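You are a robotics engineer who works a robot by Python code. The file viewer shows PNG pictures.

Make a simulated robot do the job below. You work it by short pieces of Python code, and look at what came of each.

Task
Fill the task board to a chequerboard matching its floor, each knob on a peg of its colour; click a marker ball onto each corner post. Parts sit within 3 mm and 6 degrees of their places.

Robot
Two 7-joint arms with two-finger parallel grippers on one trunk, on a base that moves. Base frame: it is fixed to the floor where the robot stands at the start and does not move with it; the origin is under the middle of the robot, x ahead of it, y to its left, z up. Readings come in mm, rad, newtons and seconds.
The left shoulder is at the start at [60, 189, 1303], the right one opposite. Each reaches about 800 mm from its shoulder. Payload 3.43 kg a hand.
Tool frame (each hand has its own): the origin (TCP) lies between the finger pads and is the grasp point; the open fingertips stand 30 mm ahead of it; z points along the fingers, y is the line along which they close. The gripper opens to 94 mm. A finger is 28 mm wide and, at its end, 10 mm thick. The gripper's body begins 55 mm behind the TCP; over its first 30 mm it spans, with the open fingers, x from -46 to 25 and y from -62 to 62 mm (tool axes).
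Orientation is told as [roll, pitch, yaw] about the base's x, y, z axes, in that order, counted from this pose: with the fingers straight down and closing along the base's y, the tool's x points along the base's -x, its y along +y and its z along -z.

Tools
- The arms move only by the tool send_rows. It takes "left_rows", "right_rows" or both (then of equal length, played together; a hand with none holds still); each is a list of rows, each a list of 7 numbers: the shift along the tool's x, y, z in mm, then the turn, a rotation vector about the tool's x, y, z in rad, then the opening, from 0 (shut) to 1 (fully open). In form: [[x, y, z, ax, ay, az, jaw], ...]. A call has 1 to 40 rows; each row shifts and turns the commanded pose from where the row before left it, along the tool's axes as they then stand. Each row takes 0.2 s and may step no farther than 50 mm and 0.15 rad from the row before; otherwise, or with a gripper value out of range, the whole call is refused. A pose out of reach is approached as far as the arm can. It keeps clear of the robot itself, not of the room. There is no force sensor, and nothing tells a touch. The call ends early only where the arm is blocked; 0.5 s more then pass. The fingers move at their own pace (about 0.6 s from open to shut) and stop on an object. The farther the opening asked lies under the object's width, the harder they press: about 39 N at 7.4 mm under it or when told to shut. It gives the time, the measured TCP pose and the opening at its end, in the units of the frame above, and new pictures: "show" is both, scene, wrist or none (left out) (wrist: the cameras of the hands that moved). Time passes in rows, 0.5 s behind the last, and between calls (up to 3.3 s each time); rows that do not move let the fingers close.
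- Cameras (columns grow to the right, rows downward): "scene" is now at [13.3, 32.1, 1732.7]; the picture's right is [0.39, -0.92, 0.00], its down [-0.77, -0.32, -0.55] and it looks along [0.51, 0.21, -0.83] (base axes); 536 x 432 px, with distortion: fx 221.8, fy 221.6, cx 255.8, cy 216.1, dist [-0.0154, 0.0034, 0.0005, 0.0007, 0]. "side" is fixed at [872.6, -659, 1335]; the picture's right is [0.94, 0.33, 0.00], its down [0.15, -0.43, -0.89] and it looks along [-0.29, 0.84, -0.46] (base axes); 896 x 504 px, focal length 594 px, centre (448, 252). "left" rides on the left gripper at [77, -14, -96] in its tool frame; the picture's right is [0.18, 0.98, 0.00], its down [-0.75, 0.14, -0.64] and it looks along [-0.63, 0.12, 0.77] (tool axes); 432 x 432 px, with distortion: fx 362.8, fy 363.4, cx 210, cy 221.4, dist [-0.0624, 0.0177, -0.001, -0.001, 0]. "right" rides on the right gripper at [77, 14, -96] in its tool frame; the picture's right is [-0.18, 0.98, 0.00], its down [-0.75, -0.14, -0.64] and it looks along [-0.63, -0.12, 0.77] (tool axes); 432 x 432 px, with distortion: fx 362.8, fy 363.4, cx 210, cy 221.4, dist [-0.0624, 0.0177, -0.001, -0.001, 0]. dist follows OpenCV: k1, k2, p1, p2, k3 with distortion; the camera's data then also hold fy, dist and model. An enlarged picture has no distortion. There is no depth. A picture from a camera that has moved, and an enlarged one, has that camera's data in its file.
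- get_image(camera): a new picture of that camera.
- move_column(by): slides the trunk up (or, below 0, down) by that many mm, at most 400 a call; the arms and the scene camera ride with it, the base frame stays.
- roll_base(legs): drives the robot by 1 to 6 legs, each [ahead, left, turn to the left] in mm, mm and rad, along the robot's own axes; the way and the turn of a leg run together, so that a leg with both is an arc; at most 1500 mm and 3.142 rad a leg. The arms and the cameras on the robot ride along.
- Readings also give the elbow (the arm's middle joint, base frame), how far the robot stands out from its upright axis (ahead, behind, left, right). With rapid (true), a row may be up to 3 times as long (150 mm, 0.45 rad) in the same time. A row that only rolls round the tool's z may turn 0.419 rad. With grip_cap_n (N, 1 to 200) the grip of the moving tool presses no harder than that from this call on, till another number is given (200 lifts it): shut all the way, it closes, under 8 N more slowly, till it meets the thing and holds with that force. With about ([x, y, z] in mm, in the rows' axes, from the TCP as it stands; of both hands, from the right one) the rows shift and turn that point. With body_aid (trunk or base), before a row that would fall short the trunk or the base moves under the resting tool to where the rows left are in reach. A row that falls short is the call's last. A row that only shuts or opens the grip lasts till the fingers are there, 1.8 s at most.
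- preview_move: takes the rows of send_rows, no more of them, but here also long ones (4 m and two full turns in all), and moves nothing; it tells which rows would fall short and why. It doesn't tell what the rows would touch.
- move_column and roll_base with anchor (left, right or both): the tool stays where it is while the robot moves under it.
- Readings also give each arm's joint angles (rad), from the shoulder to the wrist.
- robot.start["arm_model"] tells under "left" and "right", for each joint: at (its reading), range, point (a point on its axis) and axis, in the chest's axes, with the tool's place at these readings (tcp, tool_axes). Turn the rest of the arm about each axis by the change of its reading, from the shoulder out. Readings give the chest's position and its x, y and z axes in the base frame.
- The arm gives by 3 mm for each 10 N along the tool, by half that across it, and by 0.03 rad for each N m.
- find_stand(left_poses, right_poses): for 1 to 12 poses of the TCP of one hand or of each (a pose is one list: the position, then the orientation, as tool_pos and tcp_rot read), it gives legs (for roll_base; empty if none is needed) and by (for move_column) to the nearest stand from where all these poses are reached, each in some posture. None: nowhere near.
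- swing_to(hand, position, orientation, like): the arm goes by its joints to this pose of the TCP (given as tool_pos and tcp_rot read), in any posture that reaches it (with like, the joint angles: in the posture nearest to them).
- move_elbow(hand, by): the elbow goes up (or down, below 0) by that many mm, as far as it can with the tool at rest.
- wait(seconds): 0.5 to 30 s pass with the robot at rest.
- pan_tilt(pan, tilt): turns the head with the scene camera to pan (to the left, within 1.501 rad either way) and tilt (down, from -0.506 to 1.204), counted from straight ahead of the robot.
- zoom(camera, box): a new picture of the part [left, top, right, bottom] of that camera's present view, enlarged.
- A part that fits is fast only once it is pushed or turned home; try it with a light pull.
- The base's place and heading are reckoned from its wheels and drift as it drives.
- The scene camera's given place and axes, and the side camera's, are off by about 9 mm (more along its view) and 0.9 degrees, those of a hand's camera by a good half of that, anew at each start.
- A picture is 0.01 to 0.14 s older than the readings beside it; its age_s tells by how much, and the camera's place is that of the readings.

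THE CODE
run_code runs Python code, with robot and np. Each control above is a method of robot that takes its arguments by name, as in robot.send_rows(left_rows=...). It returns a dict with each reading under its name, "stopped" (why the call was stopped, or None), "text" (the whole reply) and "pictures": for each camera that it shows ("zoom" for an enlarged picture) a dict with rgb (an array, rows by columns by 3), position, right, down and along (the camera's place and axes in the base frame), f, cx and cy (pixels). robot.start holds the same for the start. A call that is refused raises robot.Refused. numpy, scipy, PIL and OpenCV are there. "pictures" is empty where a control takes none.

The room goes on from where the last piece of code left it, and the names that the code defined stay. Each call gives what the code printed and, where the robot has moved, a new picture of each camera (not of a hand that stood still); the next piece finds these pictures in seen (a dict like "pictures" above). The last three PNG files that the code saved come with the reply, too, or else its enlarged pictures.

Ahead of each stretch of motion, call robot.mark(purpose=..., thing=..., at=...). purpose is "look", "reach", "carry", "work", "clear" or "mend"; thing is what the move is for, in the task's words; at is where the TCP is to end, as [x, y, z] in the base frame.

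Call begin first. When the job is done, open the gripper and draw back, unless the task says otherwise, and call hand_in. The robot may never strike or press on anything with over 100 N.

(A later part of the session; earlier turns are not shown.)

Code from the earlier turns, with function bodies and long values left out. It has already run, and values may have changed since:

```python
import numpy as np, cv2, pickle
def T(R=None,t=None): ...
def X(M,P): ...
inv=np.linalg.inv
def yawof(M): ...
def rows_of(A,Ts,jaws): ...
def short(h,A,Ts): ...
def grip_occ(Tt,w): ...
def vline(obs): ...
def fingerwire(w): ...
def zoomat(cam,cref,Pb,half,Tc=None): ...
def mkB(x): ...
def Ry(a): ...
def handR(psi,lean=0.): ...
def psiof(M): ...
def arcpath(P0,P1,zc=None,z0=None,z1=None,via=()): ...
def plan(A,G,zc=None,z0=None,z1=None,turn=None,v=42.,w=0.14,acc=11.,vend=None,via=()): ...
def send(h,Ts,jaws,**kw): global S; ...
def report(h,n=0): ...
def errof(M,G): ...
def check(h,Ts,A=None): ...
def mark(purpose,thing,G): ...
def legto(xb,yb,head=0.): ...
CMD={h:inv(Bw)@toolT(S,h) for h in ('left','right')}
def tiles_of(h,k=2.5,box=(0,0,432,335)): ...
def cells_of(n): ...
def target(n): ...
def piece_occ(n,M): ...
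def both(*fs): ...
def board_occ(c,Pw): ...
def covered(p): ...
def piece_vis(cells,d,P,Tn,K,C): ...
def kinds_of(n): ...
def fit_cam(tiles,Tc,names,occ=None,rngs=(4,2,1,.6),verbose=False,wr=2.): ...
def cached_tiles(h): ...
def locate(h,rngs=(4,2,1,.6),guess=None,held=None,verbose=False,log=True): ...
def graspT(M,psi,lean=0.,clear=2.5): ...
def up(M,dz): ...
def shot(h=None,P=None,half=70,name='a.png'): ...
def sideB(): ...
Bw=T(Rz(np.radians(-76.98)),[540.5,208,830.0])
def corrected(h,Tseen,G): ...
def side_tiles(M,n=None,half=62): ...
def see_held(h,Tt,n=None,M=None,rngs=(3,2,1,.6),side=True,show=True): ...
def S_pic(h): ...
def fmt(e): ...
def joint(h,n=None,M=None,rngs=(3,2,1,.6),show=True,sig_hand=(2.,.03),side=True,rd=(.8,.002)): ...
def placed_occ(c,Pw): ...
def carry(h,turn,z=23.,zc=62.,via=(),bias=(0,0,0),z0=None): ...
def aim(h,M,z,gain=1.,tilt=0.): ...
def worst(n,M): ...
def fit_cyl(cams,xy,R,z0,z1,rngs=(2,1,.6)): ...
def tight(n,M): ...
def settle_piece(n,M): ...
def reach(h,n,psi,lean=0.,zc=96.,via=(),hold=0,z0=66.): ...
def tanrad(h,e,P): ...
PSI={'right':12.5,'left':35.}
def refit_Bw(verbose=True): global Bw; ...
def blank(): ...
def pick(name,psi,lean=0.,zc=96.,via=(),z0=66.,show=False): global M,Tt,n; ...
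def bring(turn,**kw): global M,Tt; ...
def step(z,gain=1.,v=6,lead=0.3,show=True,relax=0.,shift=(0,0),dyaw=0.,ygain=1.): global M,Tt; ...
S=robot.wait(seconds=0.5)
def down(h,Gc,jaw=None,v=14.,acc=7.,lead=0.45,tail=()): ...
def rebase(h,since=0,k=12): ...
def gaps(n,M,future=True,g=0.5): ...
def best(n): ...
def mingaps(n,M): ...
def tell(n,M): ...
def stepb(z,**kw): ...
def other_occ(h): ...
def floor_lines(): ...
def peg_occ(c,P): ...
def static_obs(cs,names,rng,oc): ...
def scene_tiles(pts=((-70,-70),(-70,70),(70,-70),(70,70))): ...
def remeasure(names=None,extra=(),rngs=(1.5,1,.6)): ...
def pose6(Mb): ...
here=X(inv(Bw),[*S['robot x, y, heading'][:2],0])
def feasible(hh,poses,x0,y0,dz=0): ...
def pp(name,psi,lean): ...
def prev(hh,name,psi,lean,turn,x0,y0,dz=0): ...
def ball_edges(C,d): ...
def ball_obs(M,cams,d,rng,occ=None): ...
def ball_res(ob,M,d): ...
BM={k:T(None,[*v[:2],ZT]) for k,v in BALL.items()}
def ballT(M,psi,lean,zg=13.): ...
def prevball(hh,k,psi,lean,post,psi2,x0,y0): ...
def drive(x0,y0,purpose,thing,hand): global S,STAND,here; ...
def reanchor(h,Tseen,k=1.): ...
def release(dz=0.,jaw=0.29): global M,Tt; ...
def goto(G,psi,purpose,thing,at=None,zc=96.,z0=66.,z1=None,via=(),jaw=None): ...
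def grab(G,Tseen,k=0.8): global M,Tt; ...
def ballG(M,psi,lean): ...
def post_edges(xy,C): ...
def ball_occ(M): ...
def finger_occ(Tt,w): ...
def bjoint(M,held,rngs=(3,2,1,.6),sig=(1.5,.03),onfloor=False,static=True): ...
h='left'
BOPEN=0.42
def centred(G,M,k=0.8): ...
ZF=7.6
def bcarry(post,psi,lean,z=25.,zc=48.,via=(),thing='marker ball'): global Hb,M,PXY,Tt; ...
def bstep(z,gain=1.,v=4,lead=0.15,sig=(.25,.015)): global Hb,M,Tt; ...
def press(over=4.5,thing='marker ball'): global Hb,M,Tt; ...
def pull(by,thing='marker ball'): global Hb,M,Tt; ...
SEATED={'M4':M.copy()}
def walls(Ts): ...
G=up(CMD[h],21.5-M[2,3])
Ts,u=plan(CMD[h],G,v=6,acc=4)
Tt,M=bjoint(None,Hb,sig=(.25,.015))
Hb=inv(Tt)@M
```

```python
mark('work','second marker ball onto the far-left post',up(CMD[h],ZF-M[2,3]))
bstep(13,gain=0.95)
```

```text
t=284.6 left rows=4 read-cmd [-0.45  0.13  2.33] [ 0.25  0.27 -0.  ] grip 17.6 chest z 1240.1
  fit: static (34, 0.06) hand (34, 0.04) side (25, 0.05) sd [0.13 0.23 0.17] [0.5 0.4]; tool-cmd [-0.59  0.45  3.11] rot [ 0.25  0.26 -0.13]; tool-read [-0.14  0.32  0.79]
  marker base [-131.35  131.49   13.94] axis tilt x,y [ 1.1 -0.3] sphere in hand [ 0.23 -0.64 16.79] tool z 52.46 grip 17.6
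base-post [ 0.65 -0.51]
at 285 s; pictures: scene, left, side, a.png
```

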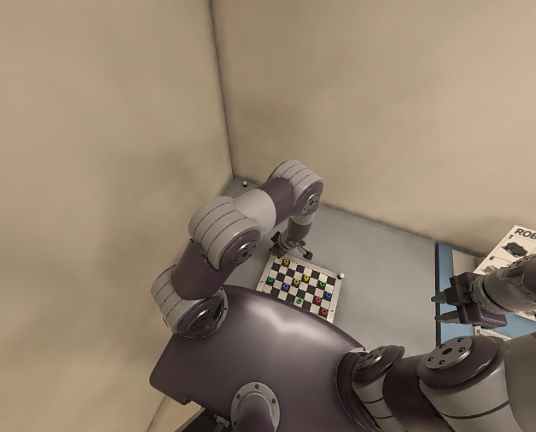

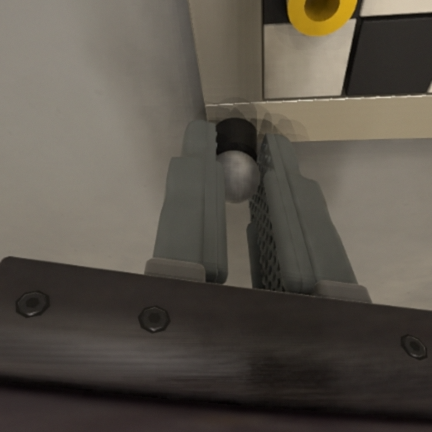

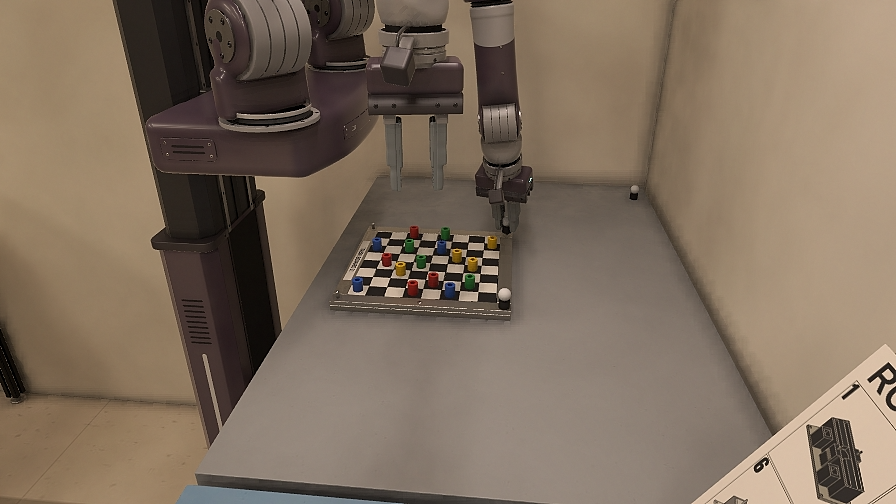

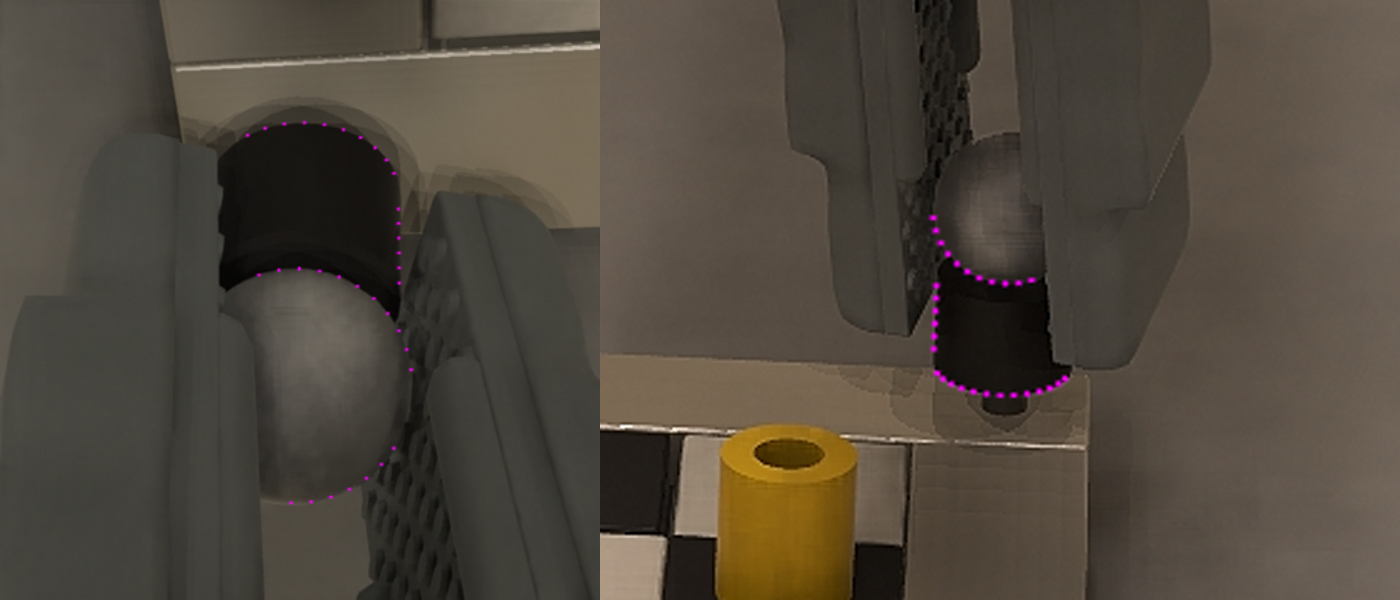

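```python
def press(over=4.5,thing='marker ball',shift=(0,0)):
    global Tt,M,Hb
    zc=(CMD[h]@Hb)[2,3]; G=up(CMD[h],ZF-over-zc); G[:2,3]+=shift; mark('work',thing,up(G,over))
    down(h,G,jaw=0.,v=3,acc=2,lead=0.3,tail=(0.,))
    Tt,M=bjoint(None,Hb,sig=(.4,.015)); Hb=inv(Tt)@M; print('base-post',np.round(M[:2,3]-PXY,2))
press(11,'second marker ball',shift=(-0.5,0.5))
```

```text
t=286.2 left rows=8 read-cmd [-0.03  0.16 11.22] [ 0.56  0.54 -0.13] grip 17.6 chest z 1240.8
  fit: static (45, 0.05) hand (35, 0.05) side (25, 0.07) sd [0.13 0.27 0.19] [0.6 0.4]; tool-cmd [-0.47  0.31 11.36] rot [ 0.57  0.53 -0.21]; tool-read [-0.44  0.15  0.14]
  marker base [-131.94  132.      7.98] axis tilt x,y [ 1.2 -0.5] sphere in hand [ 0.15 -0.58 16.87] tool z 46.51 grip 17.6
base-post [ 0.06 -0.  ]
at 286 s; pictures: scene, left, side, a.png
```

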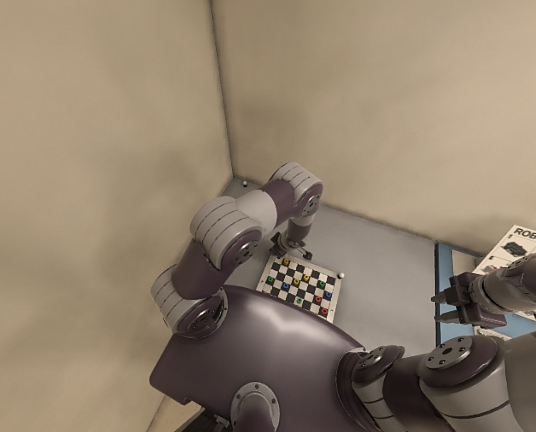

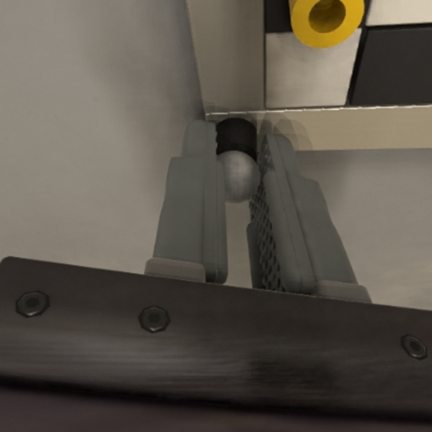

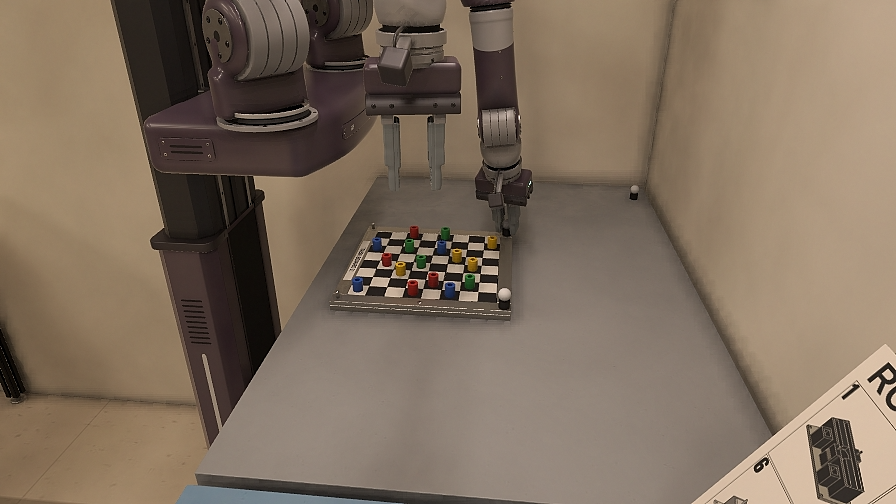

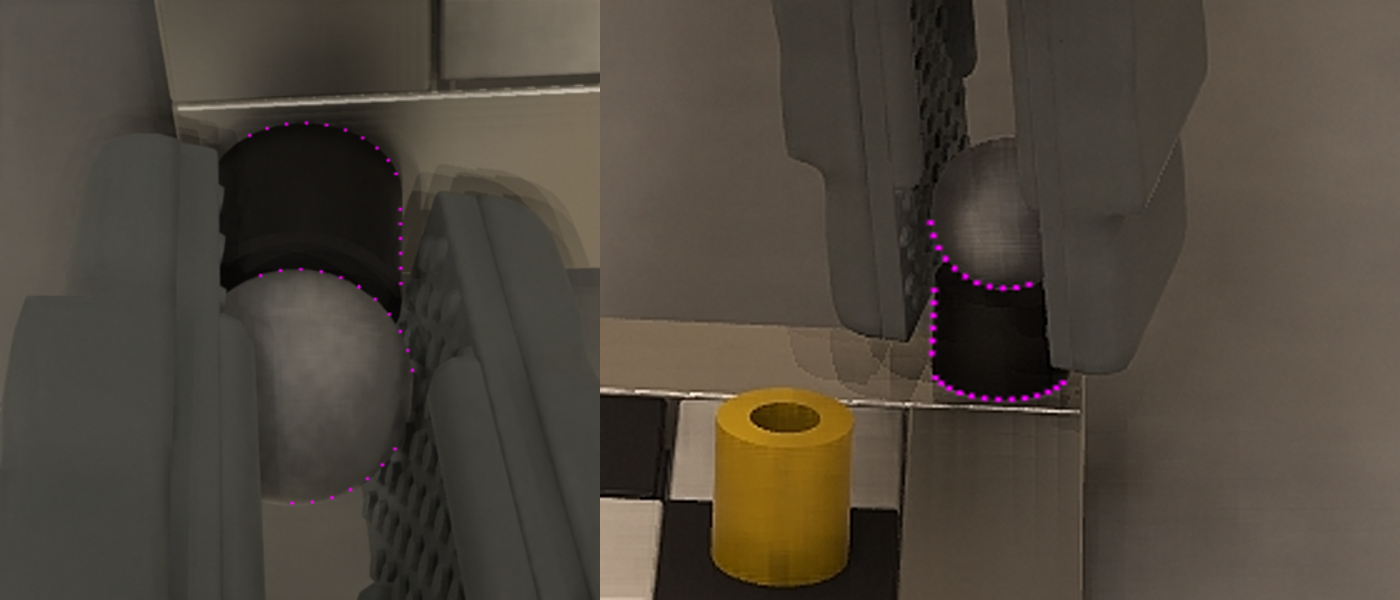

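```python
pull(10.8,'second marker ball')
```

```text
t=287.8 left rows=7 read-cmd [-0.32  0.23  0.52] [ 0.29  0.02 -0.1 ] grip 17.6 chest z 1240.2
  fit: static (42, 0.06) hand (34, 0.05) side (18, 0.09) sd [0.14 0.28 0.24] [0.6 0.4]; tool-cmd [-0.69  0.37  0.68] rot [ 0.29  0.01 -0.22]; tool-read [-0.36  0.14  0.16]
  marker base [-131.9   131.93    7.96] axis tilt x,y [ 0.6 -0.2] sphere in hand [ 0.05 -0.61 16.98] tool z 46.63 grip 17.6
base-post [ 0.1  -0.07]
at 288 s; pictures: scene, side, a.png
```

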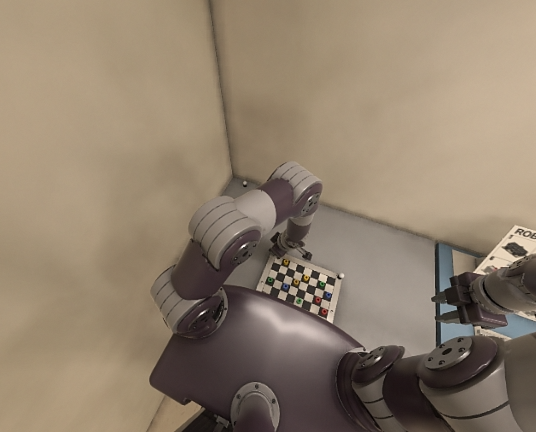

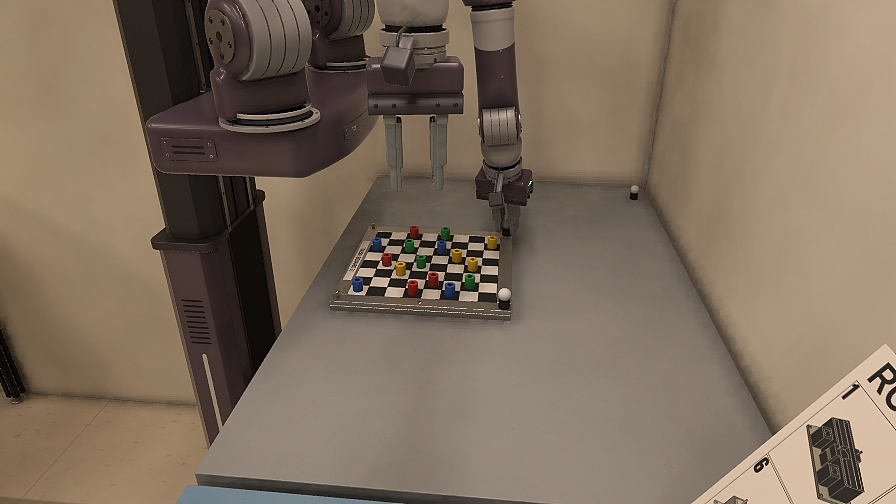

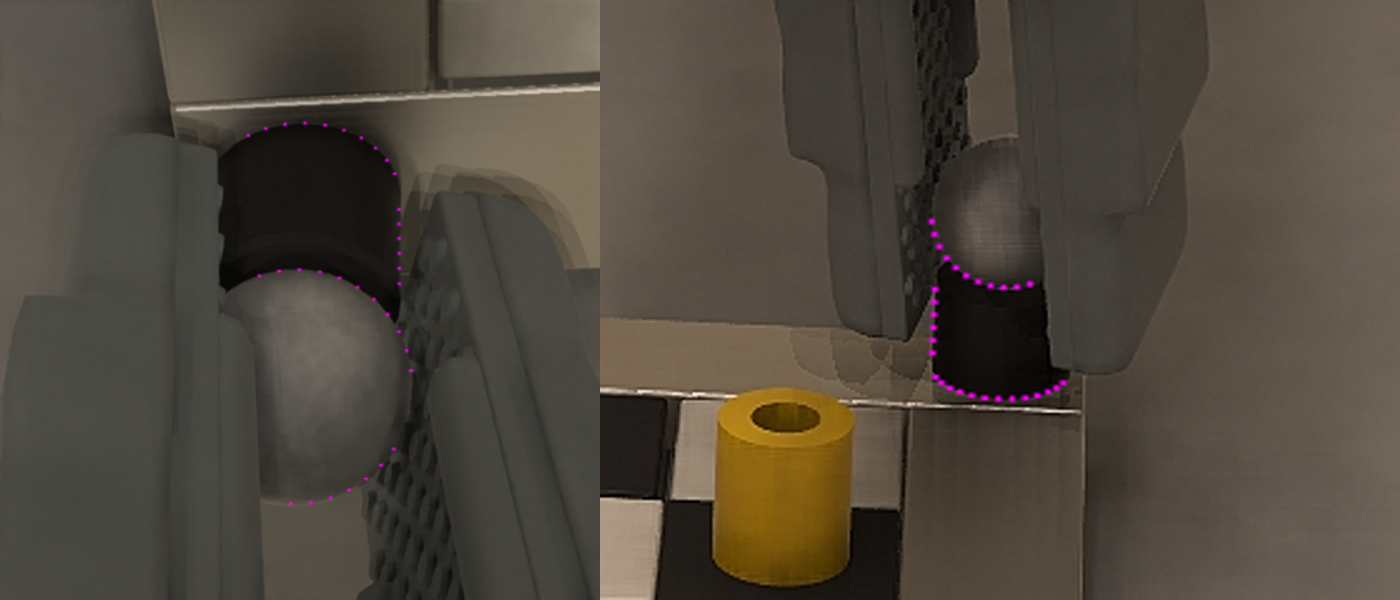

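```python
pull(0.8,'second marker ball')
```

```text
t=288.5 left rows=3 read-cmd [-0.32  0.23 -0.28] [ 0.24 -0.14 -0.27] grip 17.6 chest z 1240.4
  fit: static (43, 0.06) hand (34, 0.04) side (25, 0.04) sd [0.13 0.27 0.18] [0.6 0.4]; tool-cmd [-0.61  0.48 -0.08] rot [ 0.25 -0.14 -0.33]; tool-read [-0.29  0.26  0.2 ]
  marker base [-131.8   132.01    7.98] axis tilt x,y [ 0.5 -0.2] sphere in hand [ 0.02 -0.55 17.  ] tool z 46.67 grip 17.6
base-post [0.2  0.01]
at 289 s; pictures: scene, side, a.png
```

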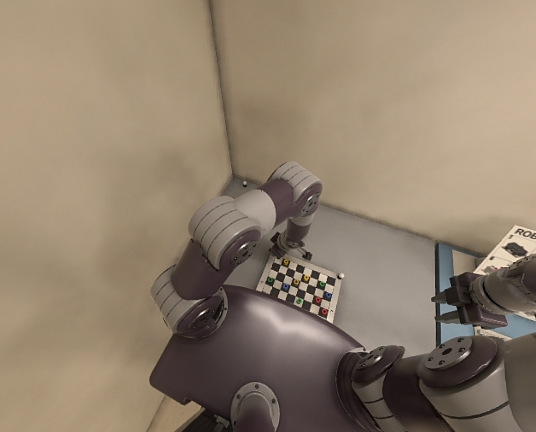

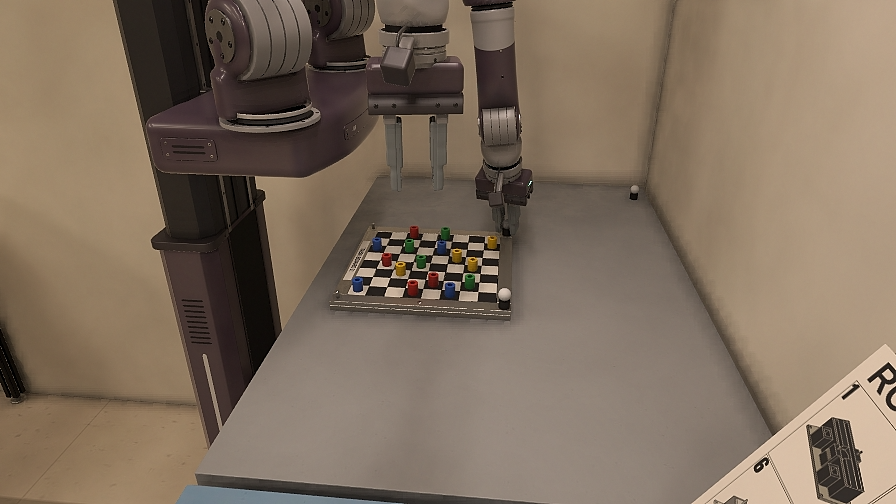

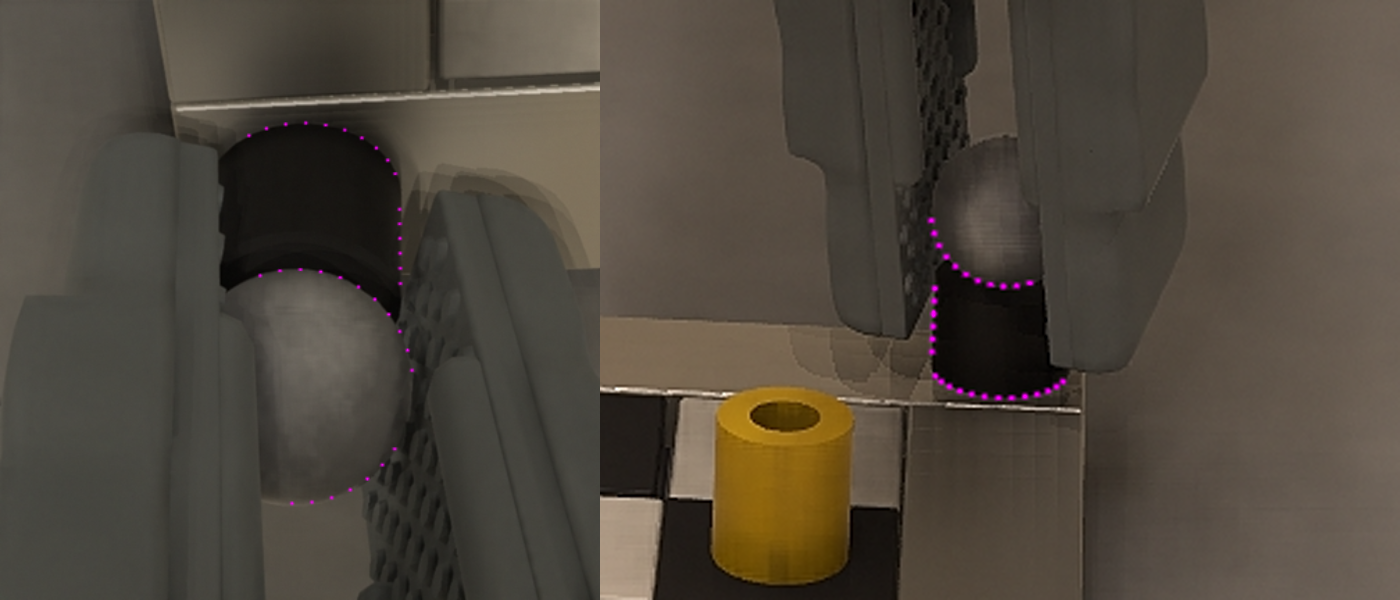

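```python
mark('clear','second marker ball',up(CMD[h],40))
send(h,[CMD[h]],BOPEN)
Tt,M=bjoint(M,None,rngs=(2,1,.6))
SEATED['M3']=M.copy()
print(here,S['left_joint angles'])
print(robot.start['arm_model']['left'].keys() if isinstance(robot.start['arm_model']['left'],dict) else '')
for k_ in S:
    if k_ not in('text','pictures'): print(k_,S[k_])
```

```text
t=289.3 left rows=1 read-cmd [-1.21  1.26  1.12] [-0.28 -0.16 -0.11] grip 39.9 chest z 1240.6
  fit: static (38, 0.07) hand (61, 0.07) side (34, 0.17) sd [0.12 0.32 0.31] [0.7 0.3]; tool-cmd [-1.14 -0.45  1.5 ] rot [-0.3  -0.19 -0.31]; tool-read [ 0.08 -1.71  0.38]
  marker base [-131.91  131.75    7.87] axis tilt x,y [0.7 0.1] sphere in hand [ 0.68 -1.64 18.53] tool z 48.25 grip 39.9
[ -28.52060718 -253.75086938 -830.2076045 ] [-0.457, 0.752, 0.714, 1.552, -1.068, 0.349, 2.772]
dict_keys(['at', 'range', 'point', 'axis', 'slides', 'tcp', 'tool_axes'])
stopped None
time_s 289.3
left_tool_pos [640.4, 361.4, 878.2]
left_tcp_rot [0.004, -0.31, 1.497]
left_grip_width 39.9
left_joint angles [-0.457, 0.752, 0.714, 1.552, -1.068, 0.349, 2.772]
left_elbow [564.2, 311.8, 1339.3]
right_tool_pos [640.1, -90.1, 1130.0]
right_tcp_rot [0.003, 0.0, 1.976]
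right_grip_width 33.8
right_joint angles [0.6, 0.087, 0.171, 2.306, -0.002, 0.579, -2.342]
right_elbow [473.5, -25.6, 1541.1]
left joints allow a turn about the tool's z of [6.109, -0.698]
trunk travel left (down, up) [-815.0, 175.0]
robot x, y, heading [287.2, 178.2, 0.229]
stands out [431.0, 255.0, 275.0, 444.0]
chest position [290.8, 175.1, 1240.6]
chest axes [[0.9731, 0.2305, -0.0015], [-0.2305, 0.9731, 0.0009], [0.0016, -0.0005, 1.0]]
head pan, tilt [0.396, 0.984]
at 289 s; pictures: scene, left, side, a.png
```

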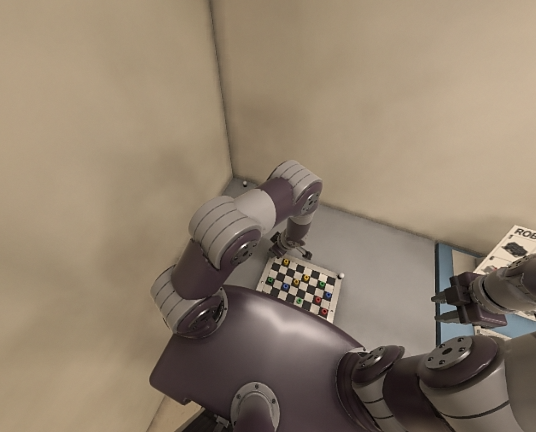

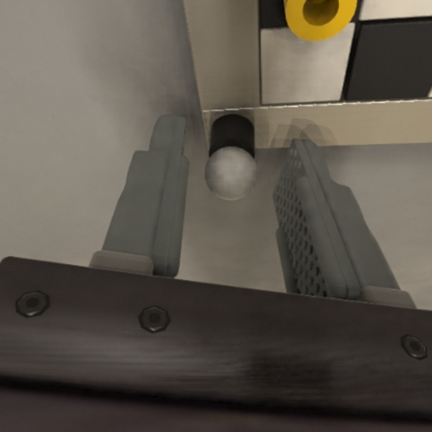

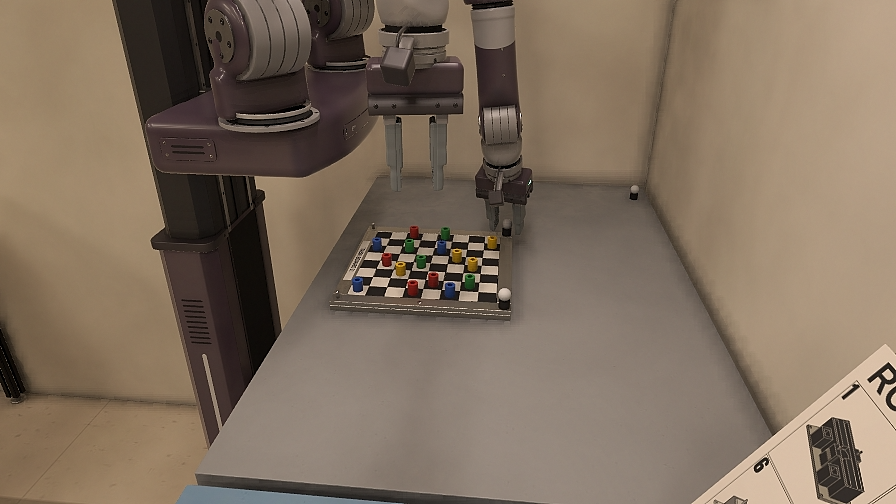

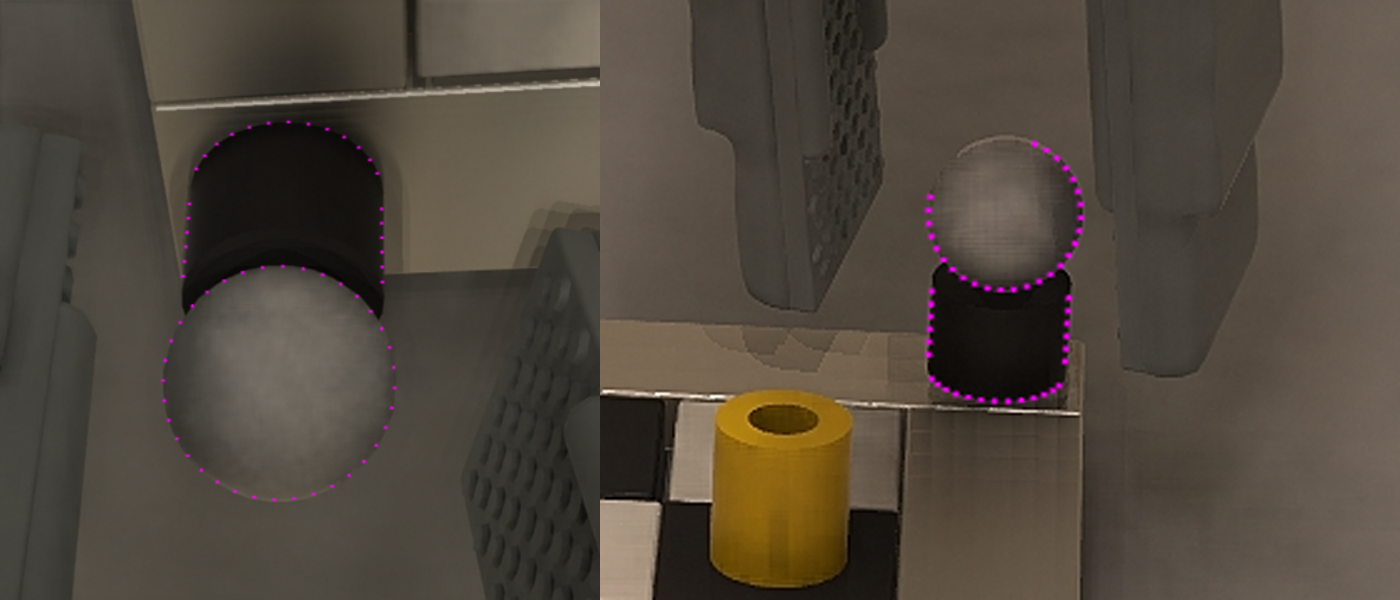

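```python
def prevseq(poses,x0,y0,label=''):
    sh=T(None,[here[0]-x0,here[1]-y0,0]); seq=[]; A=CMD[h]; ps=PSI[h]; ends=[]
    for B_,p,shift in poses:
        B2=sh@B_ if shift else B_
        Ts,u=plan(A,B2,v=150,w=0.5,acc=1e4,turn=p-ps); seq+=Ts; A=B2; ps=p; ends.append(len(seq))
    r=robot.preview_move(**{h+'_rows':rows_of(CMD[h],seq,[BOPEN]*len(seq))}); print(label,ends,r['text'][:260].replace('\n',' '))
    return r
for psi,lean in((15,22),(10,22),(20,22),(15,20)):
    G=ballG(BM['M2'],psi,lean); print(psi,lean,walls([G]),np.round(G[:3,3]))
    r=prevseq([(up(CMD[h],40),73,0),(up(G,34),psi,0),(G,psi,0),(up(G,50),psi,0)],0,0)
print(r.keys())
for y0 in(-375,-400):
  for x0 in(-28,0):
    for p2 in(90,45,0,-45,-90):
        G=ballG(BM['M2'],15,22); P=ballT(T(None,[-132,-132,8]),p2,22)
        prevseq([(up(CMD[h],40),73,0),(up(G,50),15,0),(up(P,30),p2,1),(up(P,-10),p2,1)],x0,y0,(x0,y0,p2))
```

```text
15 22 back wall 15 (row 0), left wall 30 (row 0) [-394.  414.   28.]
 [1, 4, 5, 6] every row is in reach
10 22 back wall 20 (row 0), left wall 30 (row 0) [-395.  414.   28.]
 [1, 4, 5, 6] every row is in reach
20 22 back wall 10 (row 0), left wall 31 (row 0) [-394.  414.   28.]
 [1, 4, 5, 6] every row is in reach
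15 20 back wall 12 (row 0), left wall 30 (row 0) [-394.  415.   28.]
 [1, 4, 5, 6] every row is in reach
dict_keys(['stopped', 'text', 'every row is in reach', 'pictures'])
(-28, -375, 90) [1, 4, 8, 9] every row is in reach
(-28, -375, 45) [1, 4, 8, 9] left hand would fall short: row 8, 9 (row 8: the arm would meet the robot's body; short by 18.0 mm and 0.017 rad; the last pose is in reach with the trunk moved by 100.0 mm; with body_aid the robot looks for a place from which the rows are in reach)
(-28, -375, 0) [1, 4, 8, 9] left hand would fall short: row 8, 9 (row 8: the arm would meet the robot's body; short by 46.0 mm and 0.017 rad; the last pose is in reach with the trunk moved by 100.0 mm; with body_aid the robot looks for a place from which the rows are in reach)
(-28, -375, -45) [1, 4, 8, 9] left hand would fall short: row 8, 9 (row 8: joint 3, 7 at its end (1 is at the shoulder); short by 92.0 mm and 0.192 rad; the last pose is in reach with the trunk moved by 50.0 mm; with body_aid the robot looks for a place from which the rows are in reach)
(-28, -375, -90) [1, 4, 8, 9] left hand would fall short: row 9 (row 9: joint 3, 7 at its end (1 is at the shoulder); short by 42.0 mm and 0.017 rad; another posture of the arm reaches the last pose; with body_aid the robot looks for a place from which the rows are in reach)
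(0, -375, 90) [1, 4, 8, 9] every row is in reach
(0, -375, 45) [1, 4, 8, 9] left hand would fall short: row 8, 9 (row 8: joint 3, 7 at its end (1 is at the shoulder); short by 52.0 mm and 0.052 rad; the last pose is in reach with the trunk moved by 50.0 mm; with body_aid the robot looks for a place from which the rows are in reach)
(0, -375, 0) [1, 4, 8, 9] left hand would fall short: row 7, 8, 9 (row 7: joint 3 at its end (1 is at the shoulder); short by 102.0 mm and 0.07 rad; the last pose is in reach with the trunk moved by 100.0 mm; with body_aid the robot looks for a place from which the rows are in reach)
(0, -375, -45) [1, 4, 8, 9] left hand would fall short: row 8, 9 (row 8: joint 3, 7 at its end (1 is at the shoulder); short by 82.0 mm and 0.175 rad; the last pose is in reach with the trunk moved by 50.0 mm; with body_aid the robot looks for a place from which the rows are in reach)
(0, -375, -90) [1, 4, 8, 9] left hand would fall short: row 9 (row 9: joint 3, 7 at its end (1 is at the shoulder); short by 42.0 mm and 0.0 rad; another posture of the arm reaches the last pose; with body_aid the robot looks for a place from which the rows are in reach)
(-28, -400, 90) [1, 4, 8, 9] every row is in reach
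(-28, -400, 45) [1, 4, 8, 9] left hand would fall short: row 9 (row 9: joint 3, 7 at its end (1 is at the shoulder); short by 19.0 mm and 0.0 rad; another posture of the arm reaches the last pose; with body_aid the robot looks for a place from which the rows are in reach)
(-28, -400, 0) [1, 4, 8, 9] left hand would fall short: row 8, 9 (row 8: the arm would meet the robot's body; short by 17.0 mm and 0.017 rad; the last pose is in reach with the trunk moved by 50.0 mm; with body_aid the robot looks for a place from which the rows are in reach)
(-28, -400, -45) [1, 4, 8, 9] left hand would fall short: row 8, 9 (row 8: joint 3, 7 at its end (1 is at the shoulder); short by 59.0 mm and 0.122 rad; another posture of the arm reaches the last pose; with body_aid the robot looks for a place from which the rows are in reach)
(-28, -400, -90) [1, 4, 8, 9] left hand would fall short: row 9 (row 9: joint 3, 7 at its end (1 is at the shoulder); short by 11.0 mm and 0.017 rad; another posture of the arm reaches the last pose; with body_aid the robot looks for a place from which the rows are in reach)
(0, -400, 90) [1, 4, 8, 9] every row is in reach
(0, -400, 45) [1, 4, 8, 9] left hand would fall short: row 9 (row 9: joint 3, 7 at its end (1 is at the shoulder); short by 41.0 mm and 0.0 rad; another posture of the arm reaches the last pose; with body_aid the robot looks for a place from which the rows are in reach)
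(0, -400, 0) [1, 4, 8, 9] left hand would fall short: row 7, 8, 9 (row 7: joint 3 at its end (1 is at the shoulder); short by 84.0 mm and 0.052 rad; the last pose is in reach with the trunk moved by 50.0 mm; with body_aid the robot looks for a place from which the rows are in reach)
(0, -400, -45) [1, 4, 8, 9] left hand would fall short: row 8, 9 (row 8: joint 3, 7 at its end (1 is at the shoulder); short by 50.0 mm and 0.105 rad; another posture of the arm reaches the last pose; with body_aid the robot looks for a place from which the rows are in reach)
(0, -400, -90) [1, 4, 8, 9] left hand would fall short: row 9 (row 9: joint 3, 7 at its end (1 is at the shoulder); short by 11.0 mm and 0.0 rad; another posture of the arm reaches the last pose; with body_aid the robot looks for a place from which the rows are in reach)
at 289 s; pictures: scene, side
```

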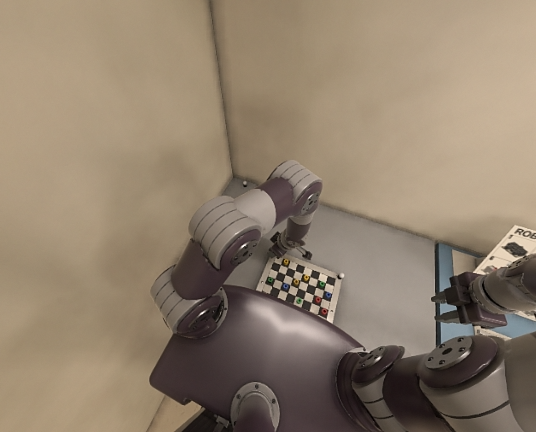

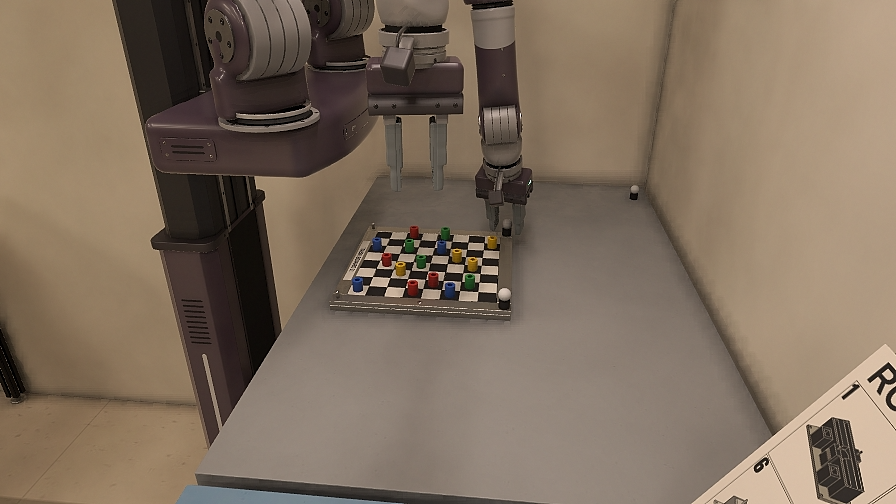

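```python
G=ballG(BM['M2'],12,22)
for y0 in(-390,-420,-450):
  for x0 in(-28,0):
    P=ballT(T(None,[-132,-132,8]),88,22); G1=ballG(BM['M1'],80,10); P1=ballT(T(None,[132,-132,8]),68,10)
    prevseq([(up(CMD[h],40),73,0),(up(G,50),12,0),(up(P,30),88,1),(up(P,-12),88,1),(up(P,55),88,1),(up(G1,40),80,1),(G1,80,1),(up(G1,70),80,1),(up(P1,55),68,1),(up(P1,-12),68,1),(up(P1,90),68,1)],x0,y0,(x0,y0))
print(walls([G1]))
k=kk='M2'; psi,lean=12,22; A=up(G,34)
Ts,u=plan(CMD[h],A,zc=96,z0=82,z1=A[2,3]+8,turn=psi-PSI[h],vend=6.)
for T_ in Ts: print(np.round(T_[:3,3]),np.round(np.degrees(np.arctan2(T_[1,0],T_[0,0]))+90),walls([T_]))
print(check(h,Ts))
```

```text
(-28, -390) [1, 4, 8, 9, 10, 13, 14, 15, 19, 20, 21] every row is in reach
(0, -390) [1, 4, 8, 9, 10, 13, 14, 15, 19, 20, 21] every row is in reach
(-28, -420) [1, 4, 8, 9, 10, 13, 14, 15, 19, 20, 21] every row is in reach
(0, -420) [1, 4, 8, 9, 10, 13, 14, 15, 19, 20, 21] every row is in reach
(-28, -450) [1, 4, 7, 8, 9, 12, 13, 14, 18, 19, 20] every row is in reach
(0, -450) [1, 4, 7, 8, 9, 12, 13, 14, 18, 19, 20] every row is in reach
back wall 328 (row 0), left wall 29 (row 0)
[-126.  129.   53.] 73.0 back wall 270 (row 0), left wall 320 (row 0)
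[-126.  129.   71.] 73.0 back wall 270 (row 0), left wall 320 (row 0)
[-136.  139.   90.] 71.0 back wall 259 (row 0), left wall 309 (row 0)
[-162.  167.   95.] 65.0 back wall 232 (row 0), left wall 278 (row 0)
[-191.  198.   96.] 58.0 back wall 202 (row 0), left wall 245 (row 0)
[-219.  228.   96.] 52.0 back wall 174 (row 0), left wall 213 (row 0)
[-248.  258.   96.] 45.0 back wall 146 (row 0), left wall 181 (row 0)
[-276.  289.   96.] 39.0 back wall 120 (row 0), left wall 150 (row 0)
[-305.  319.   96.] 32.0 back wall 94 (row 0), left wall 120 (row 0)
[-332.  347.   96.] 26.0 back wall 70 (row 0), left wall 93 (row 0)
[-354.  371.   96.] 21.0 back wall 51 (row 0), left wall 70 (row 0)
[-373.  391.   92.] 17.0 back wall 36 (row 0), left wall 52 (row 0)
[-386.  405.   85.] 14.0 back wall 24 (row 0), left wall 38 (row 0)
[-394.  413.   75.] 12.0 back wall 18 (row 0), left wall 31 (row 0)
[-394.  414.   65.] 12.0 back wall 18 (row 0), left wall 30 (row 0)
[-394.  414.   62.] 12.0 back wall 18 (row 0), left wall 30 (row 0)
True
at 289 s; pictures: scene, side
```

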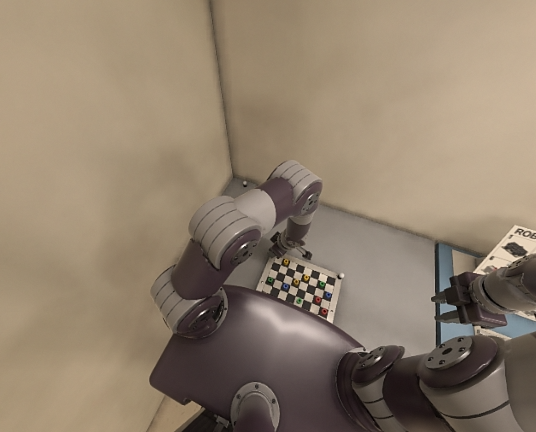

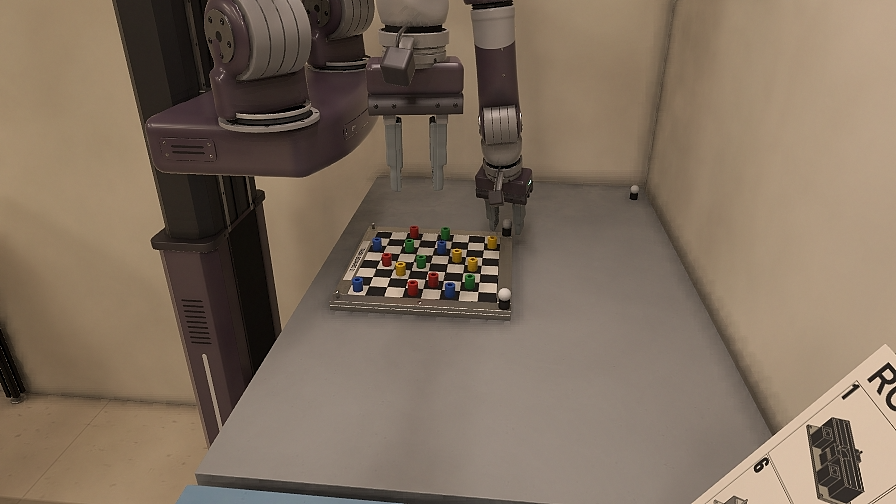

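```python
ok=goto(A,psi,'reach','third marker ball',G,zc=96,z0=82,jaw=BOPEN)
Tt,M=bjoint(BM[k],None,rngs=(5,3,2,1,.6),onfloor=True,static=False)
print(S['left_joint angles'],np.round(X(inv(Bw),S['left_elbow'])))
```

```text
t=293.5 left rows=16 read-cmd [-0.26 -1.37  0.94] [-0.22  0.22  0.14] grip 39.9 chest z 1241.1
  fit: static (0, None) hand (61, 0.08) side (51, 0.05) sd [0.14 0.07 0.08] [0.1 0.1]; tool-cmd [ 0.35 -0.2   0.71] rot [-0.22  0.2   0.14]; tool-read [ 0.61  1.18 -0.22]
  marker base [-395.74  420.11   -9.9 ] axis tilt x,y [ 0. -0.] sphere in hand [12.62  0.1  49.06] tool z 62.84 grip 39.9
[0.291, 1.632, -0.234, 0.834, 0.056, 0.531, -0.129] [-309.  112.  393.]
at 294 s; pictures: scene, left, side, a.png
```

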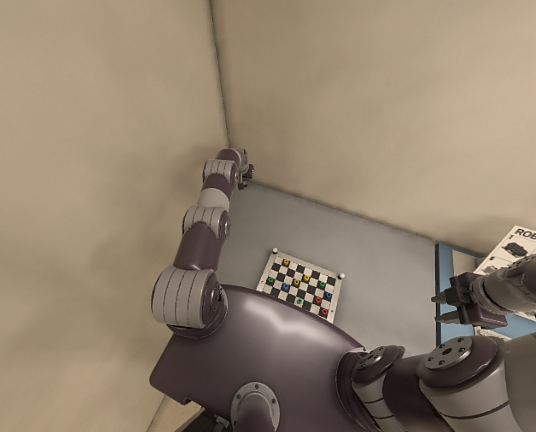

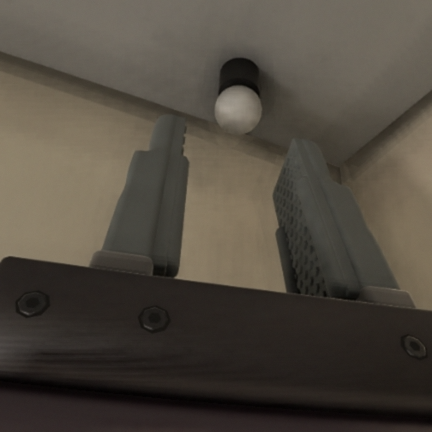

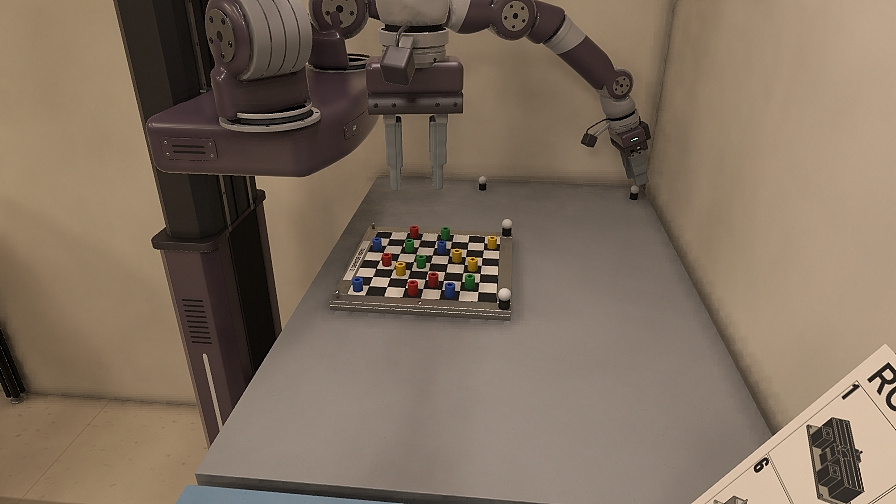

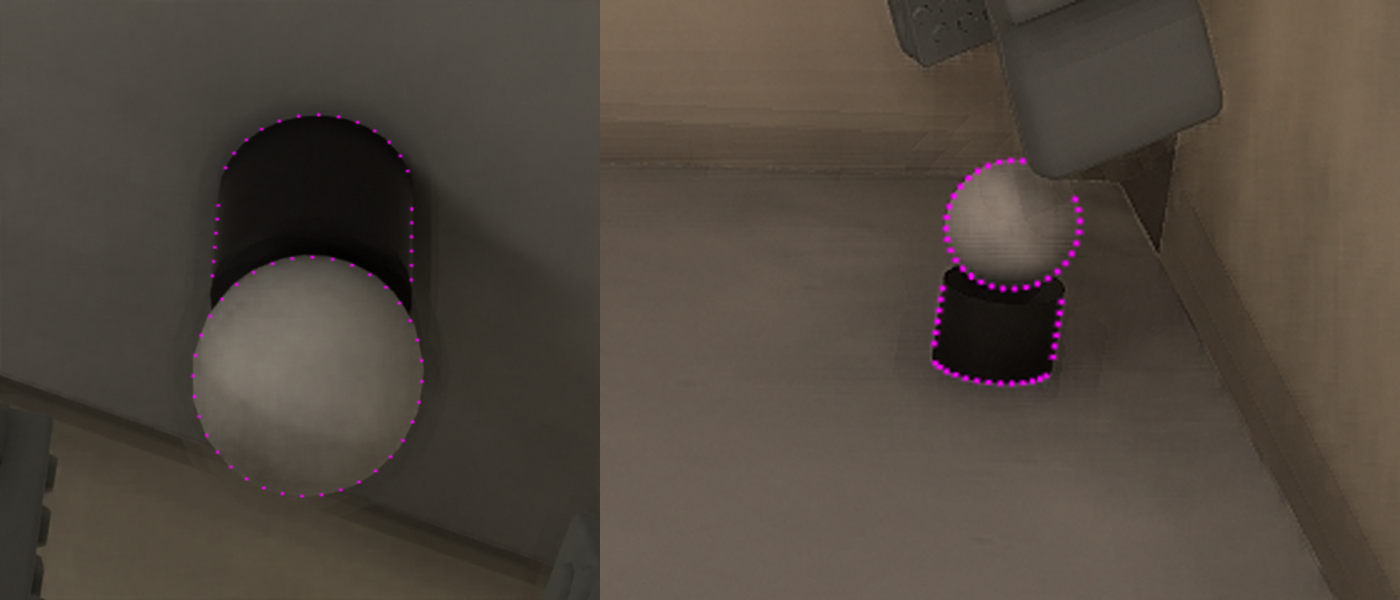

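```python
down(h,up(centred(G,M),0.8),v=12,acc=5)
Tt,M=bjoint(BM[k],None,onfloor=True,static=False)
print('lowest fingertip',min((Tt@[x,y,30,1])[2] for x in(-14,14) for y in(-30,30)))
```

```text
t=295.3 left rows=6 read-cmd [-0.37 -0.42  0.78] [-0.39  0.19  0.19] grip 39.9 chest z 1241.1
  fit: static (0, None) hand (60, 0.11) side (18, 0.05) sd [0.14 0.09 0.1 ] [0.1 0.1]; tool-cmd [0.32 0.1  0.34] rot [-0.4   0.17  0.19]; tool-read [ 0.68  0.52 -0.44]
  marker base [-395.73  420.11   -9.95] axis tilt x,y [ 0. -0.] sphere in hand [ 0.36 -0.41 17.24] tool z 28.73 grip 39.9
lowest fingertip -4.449968650324767
at 295 s; pictures: scene, left, side, a.png
```

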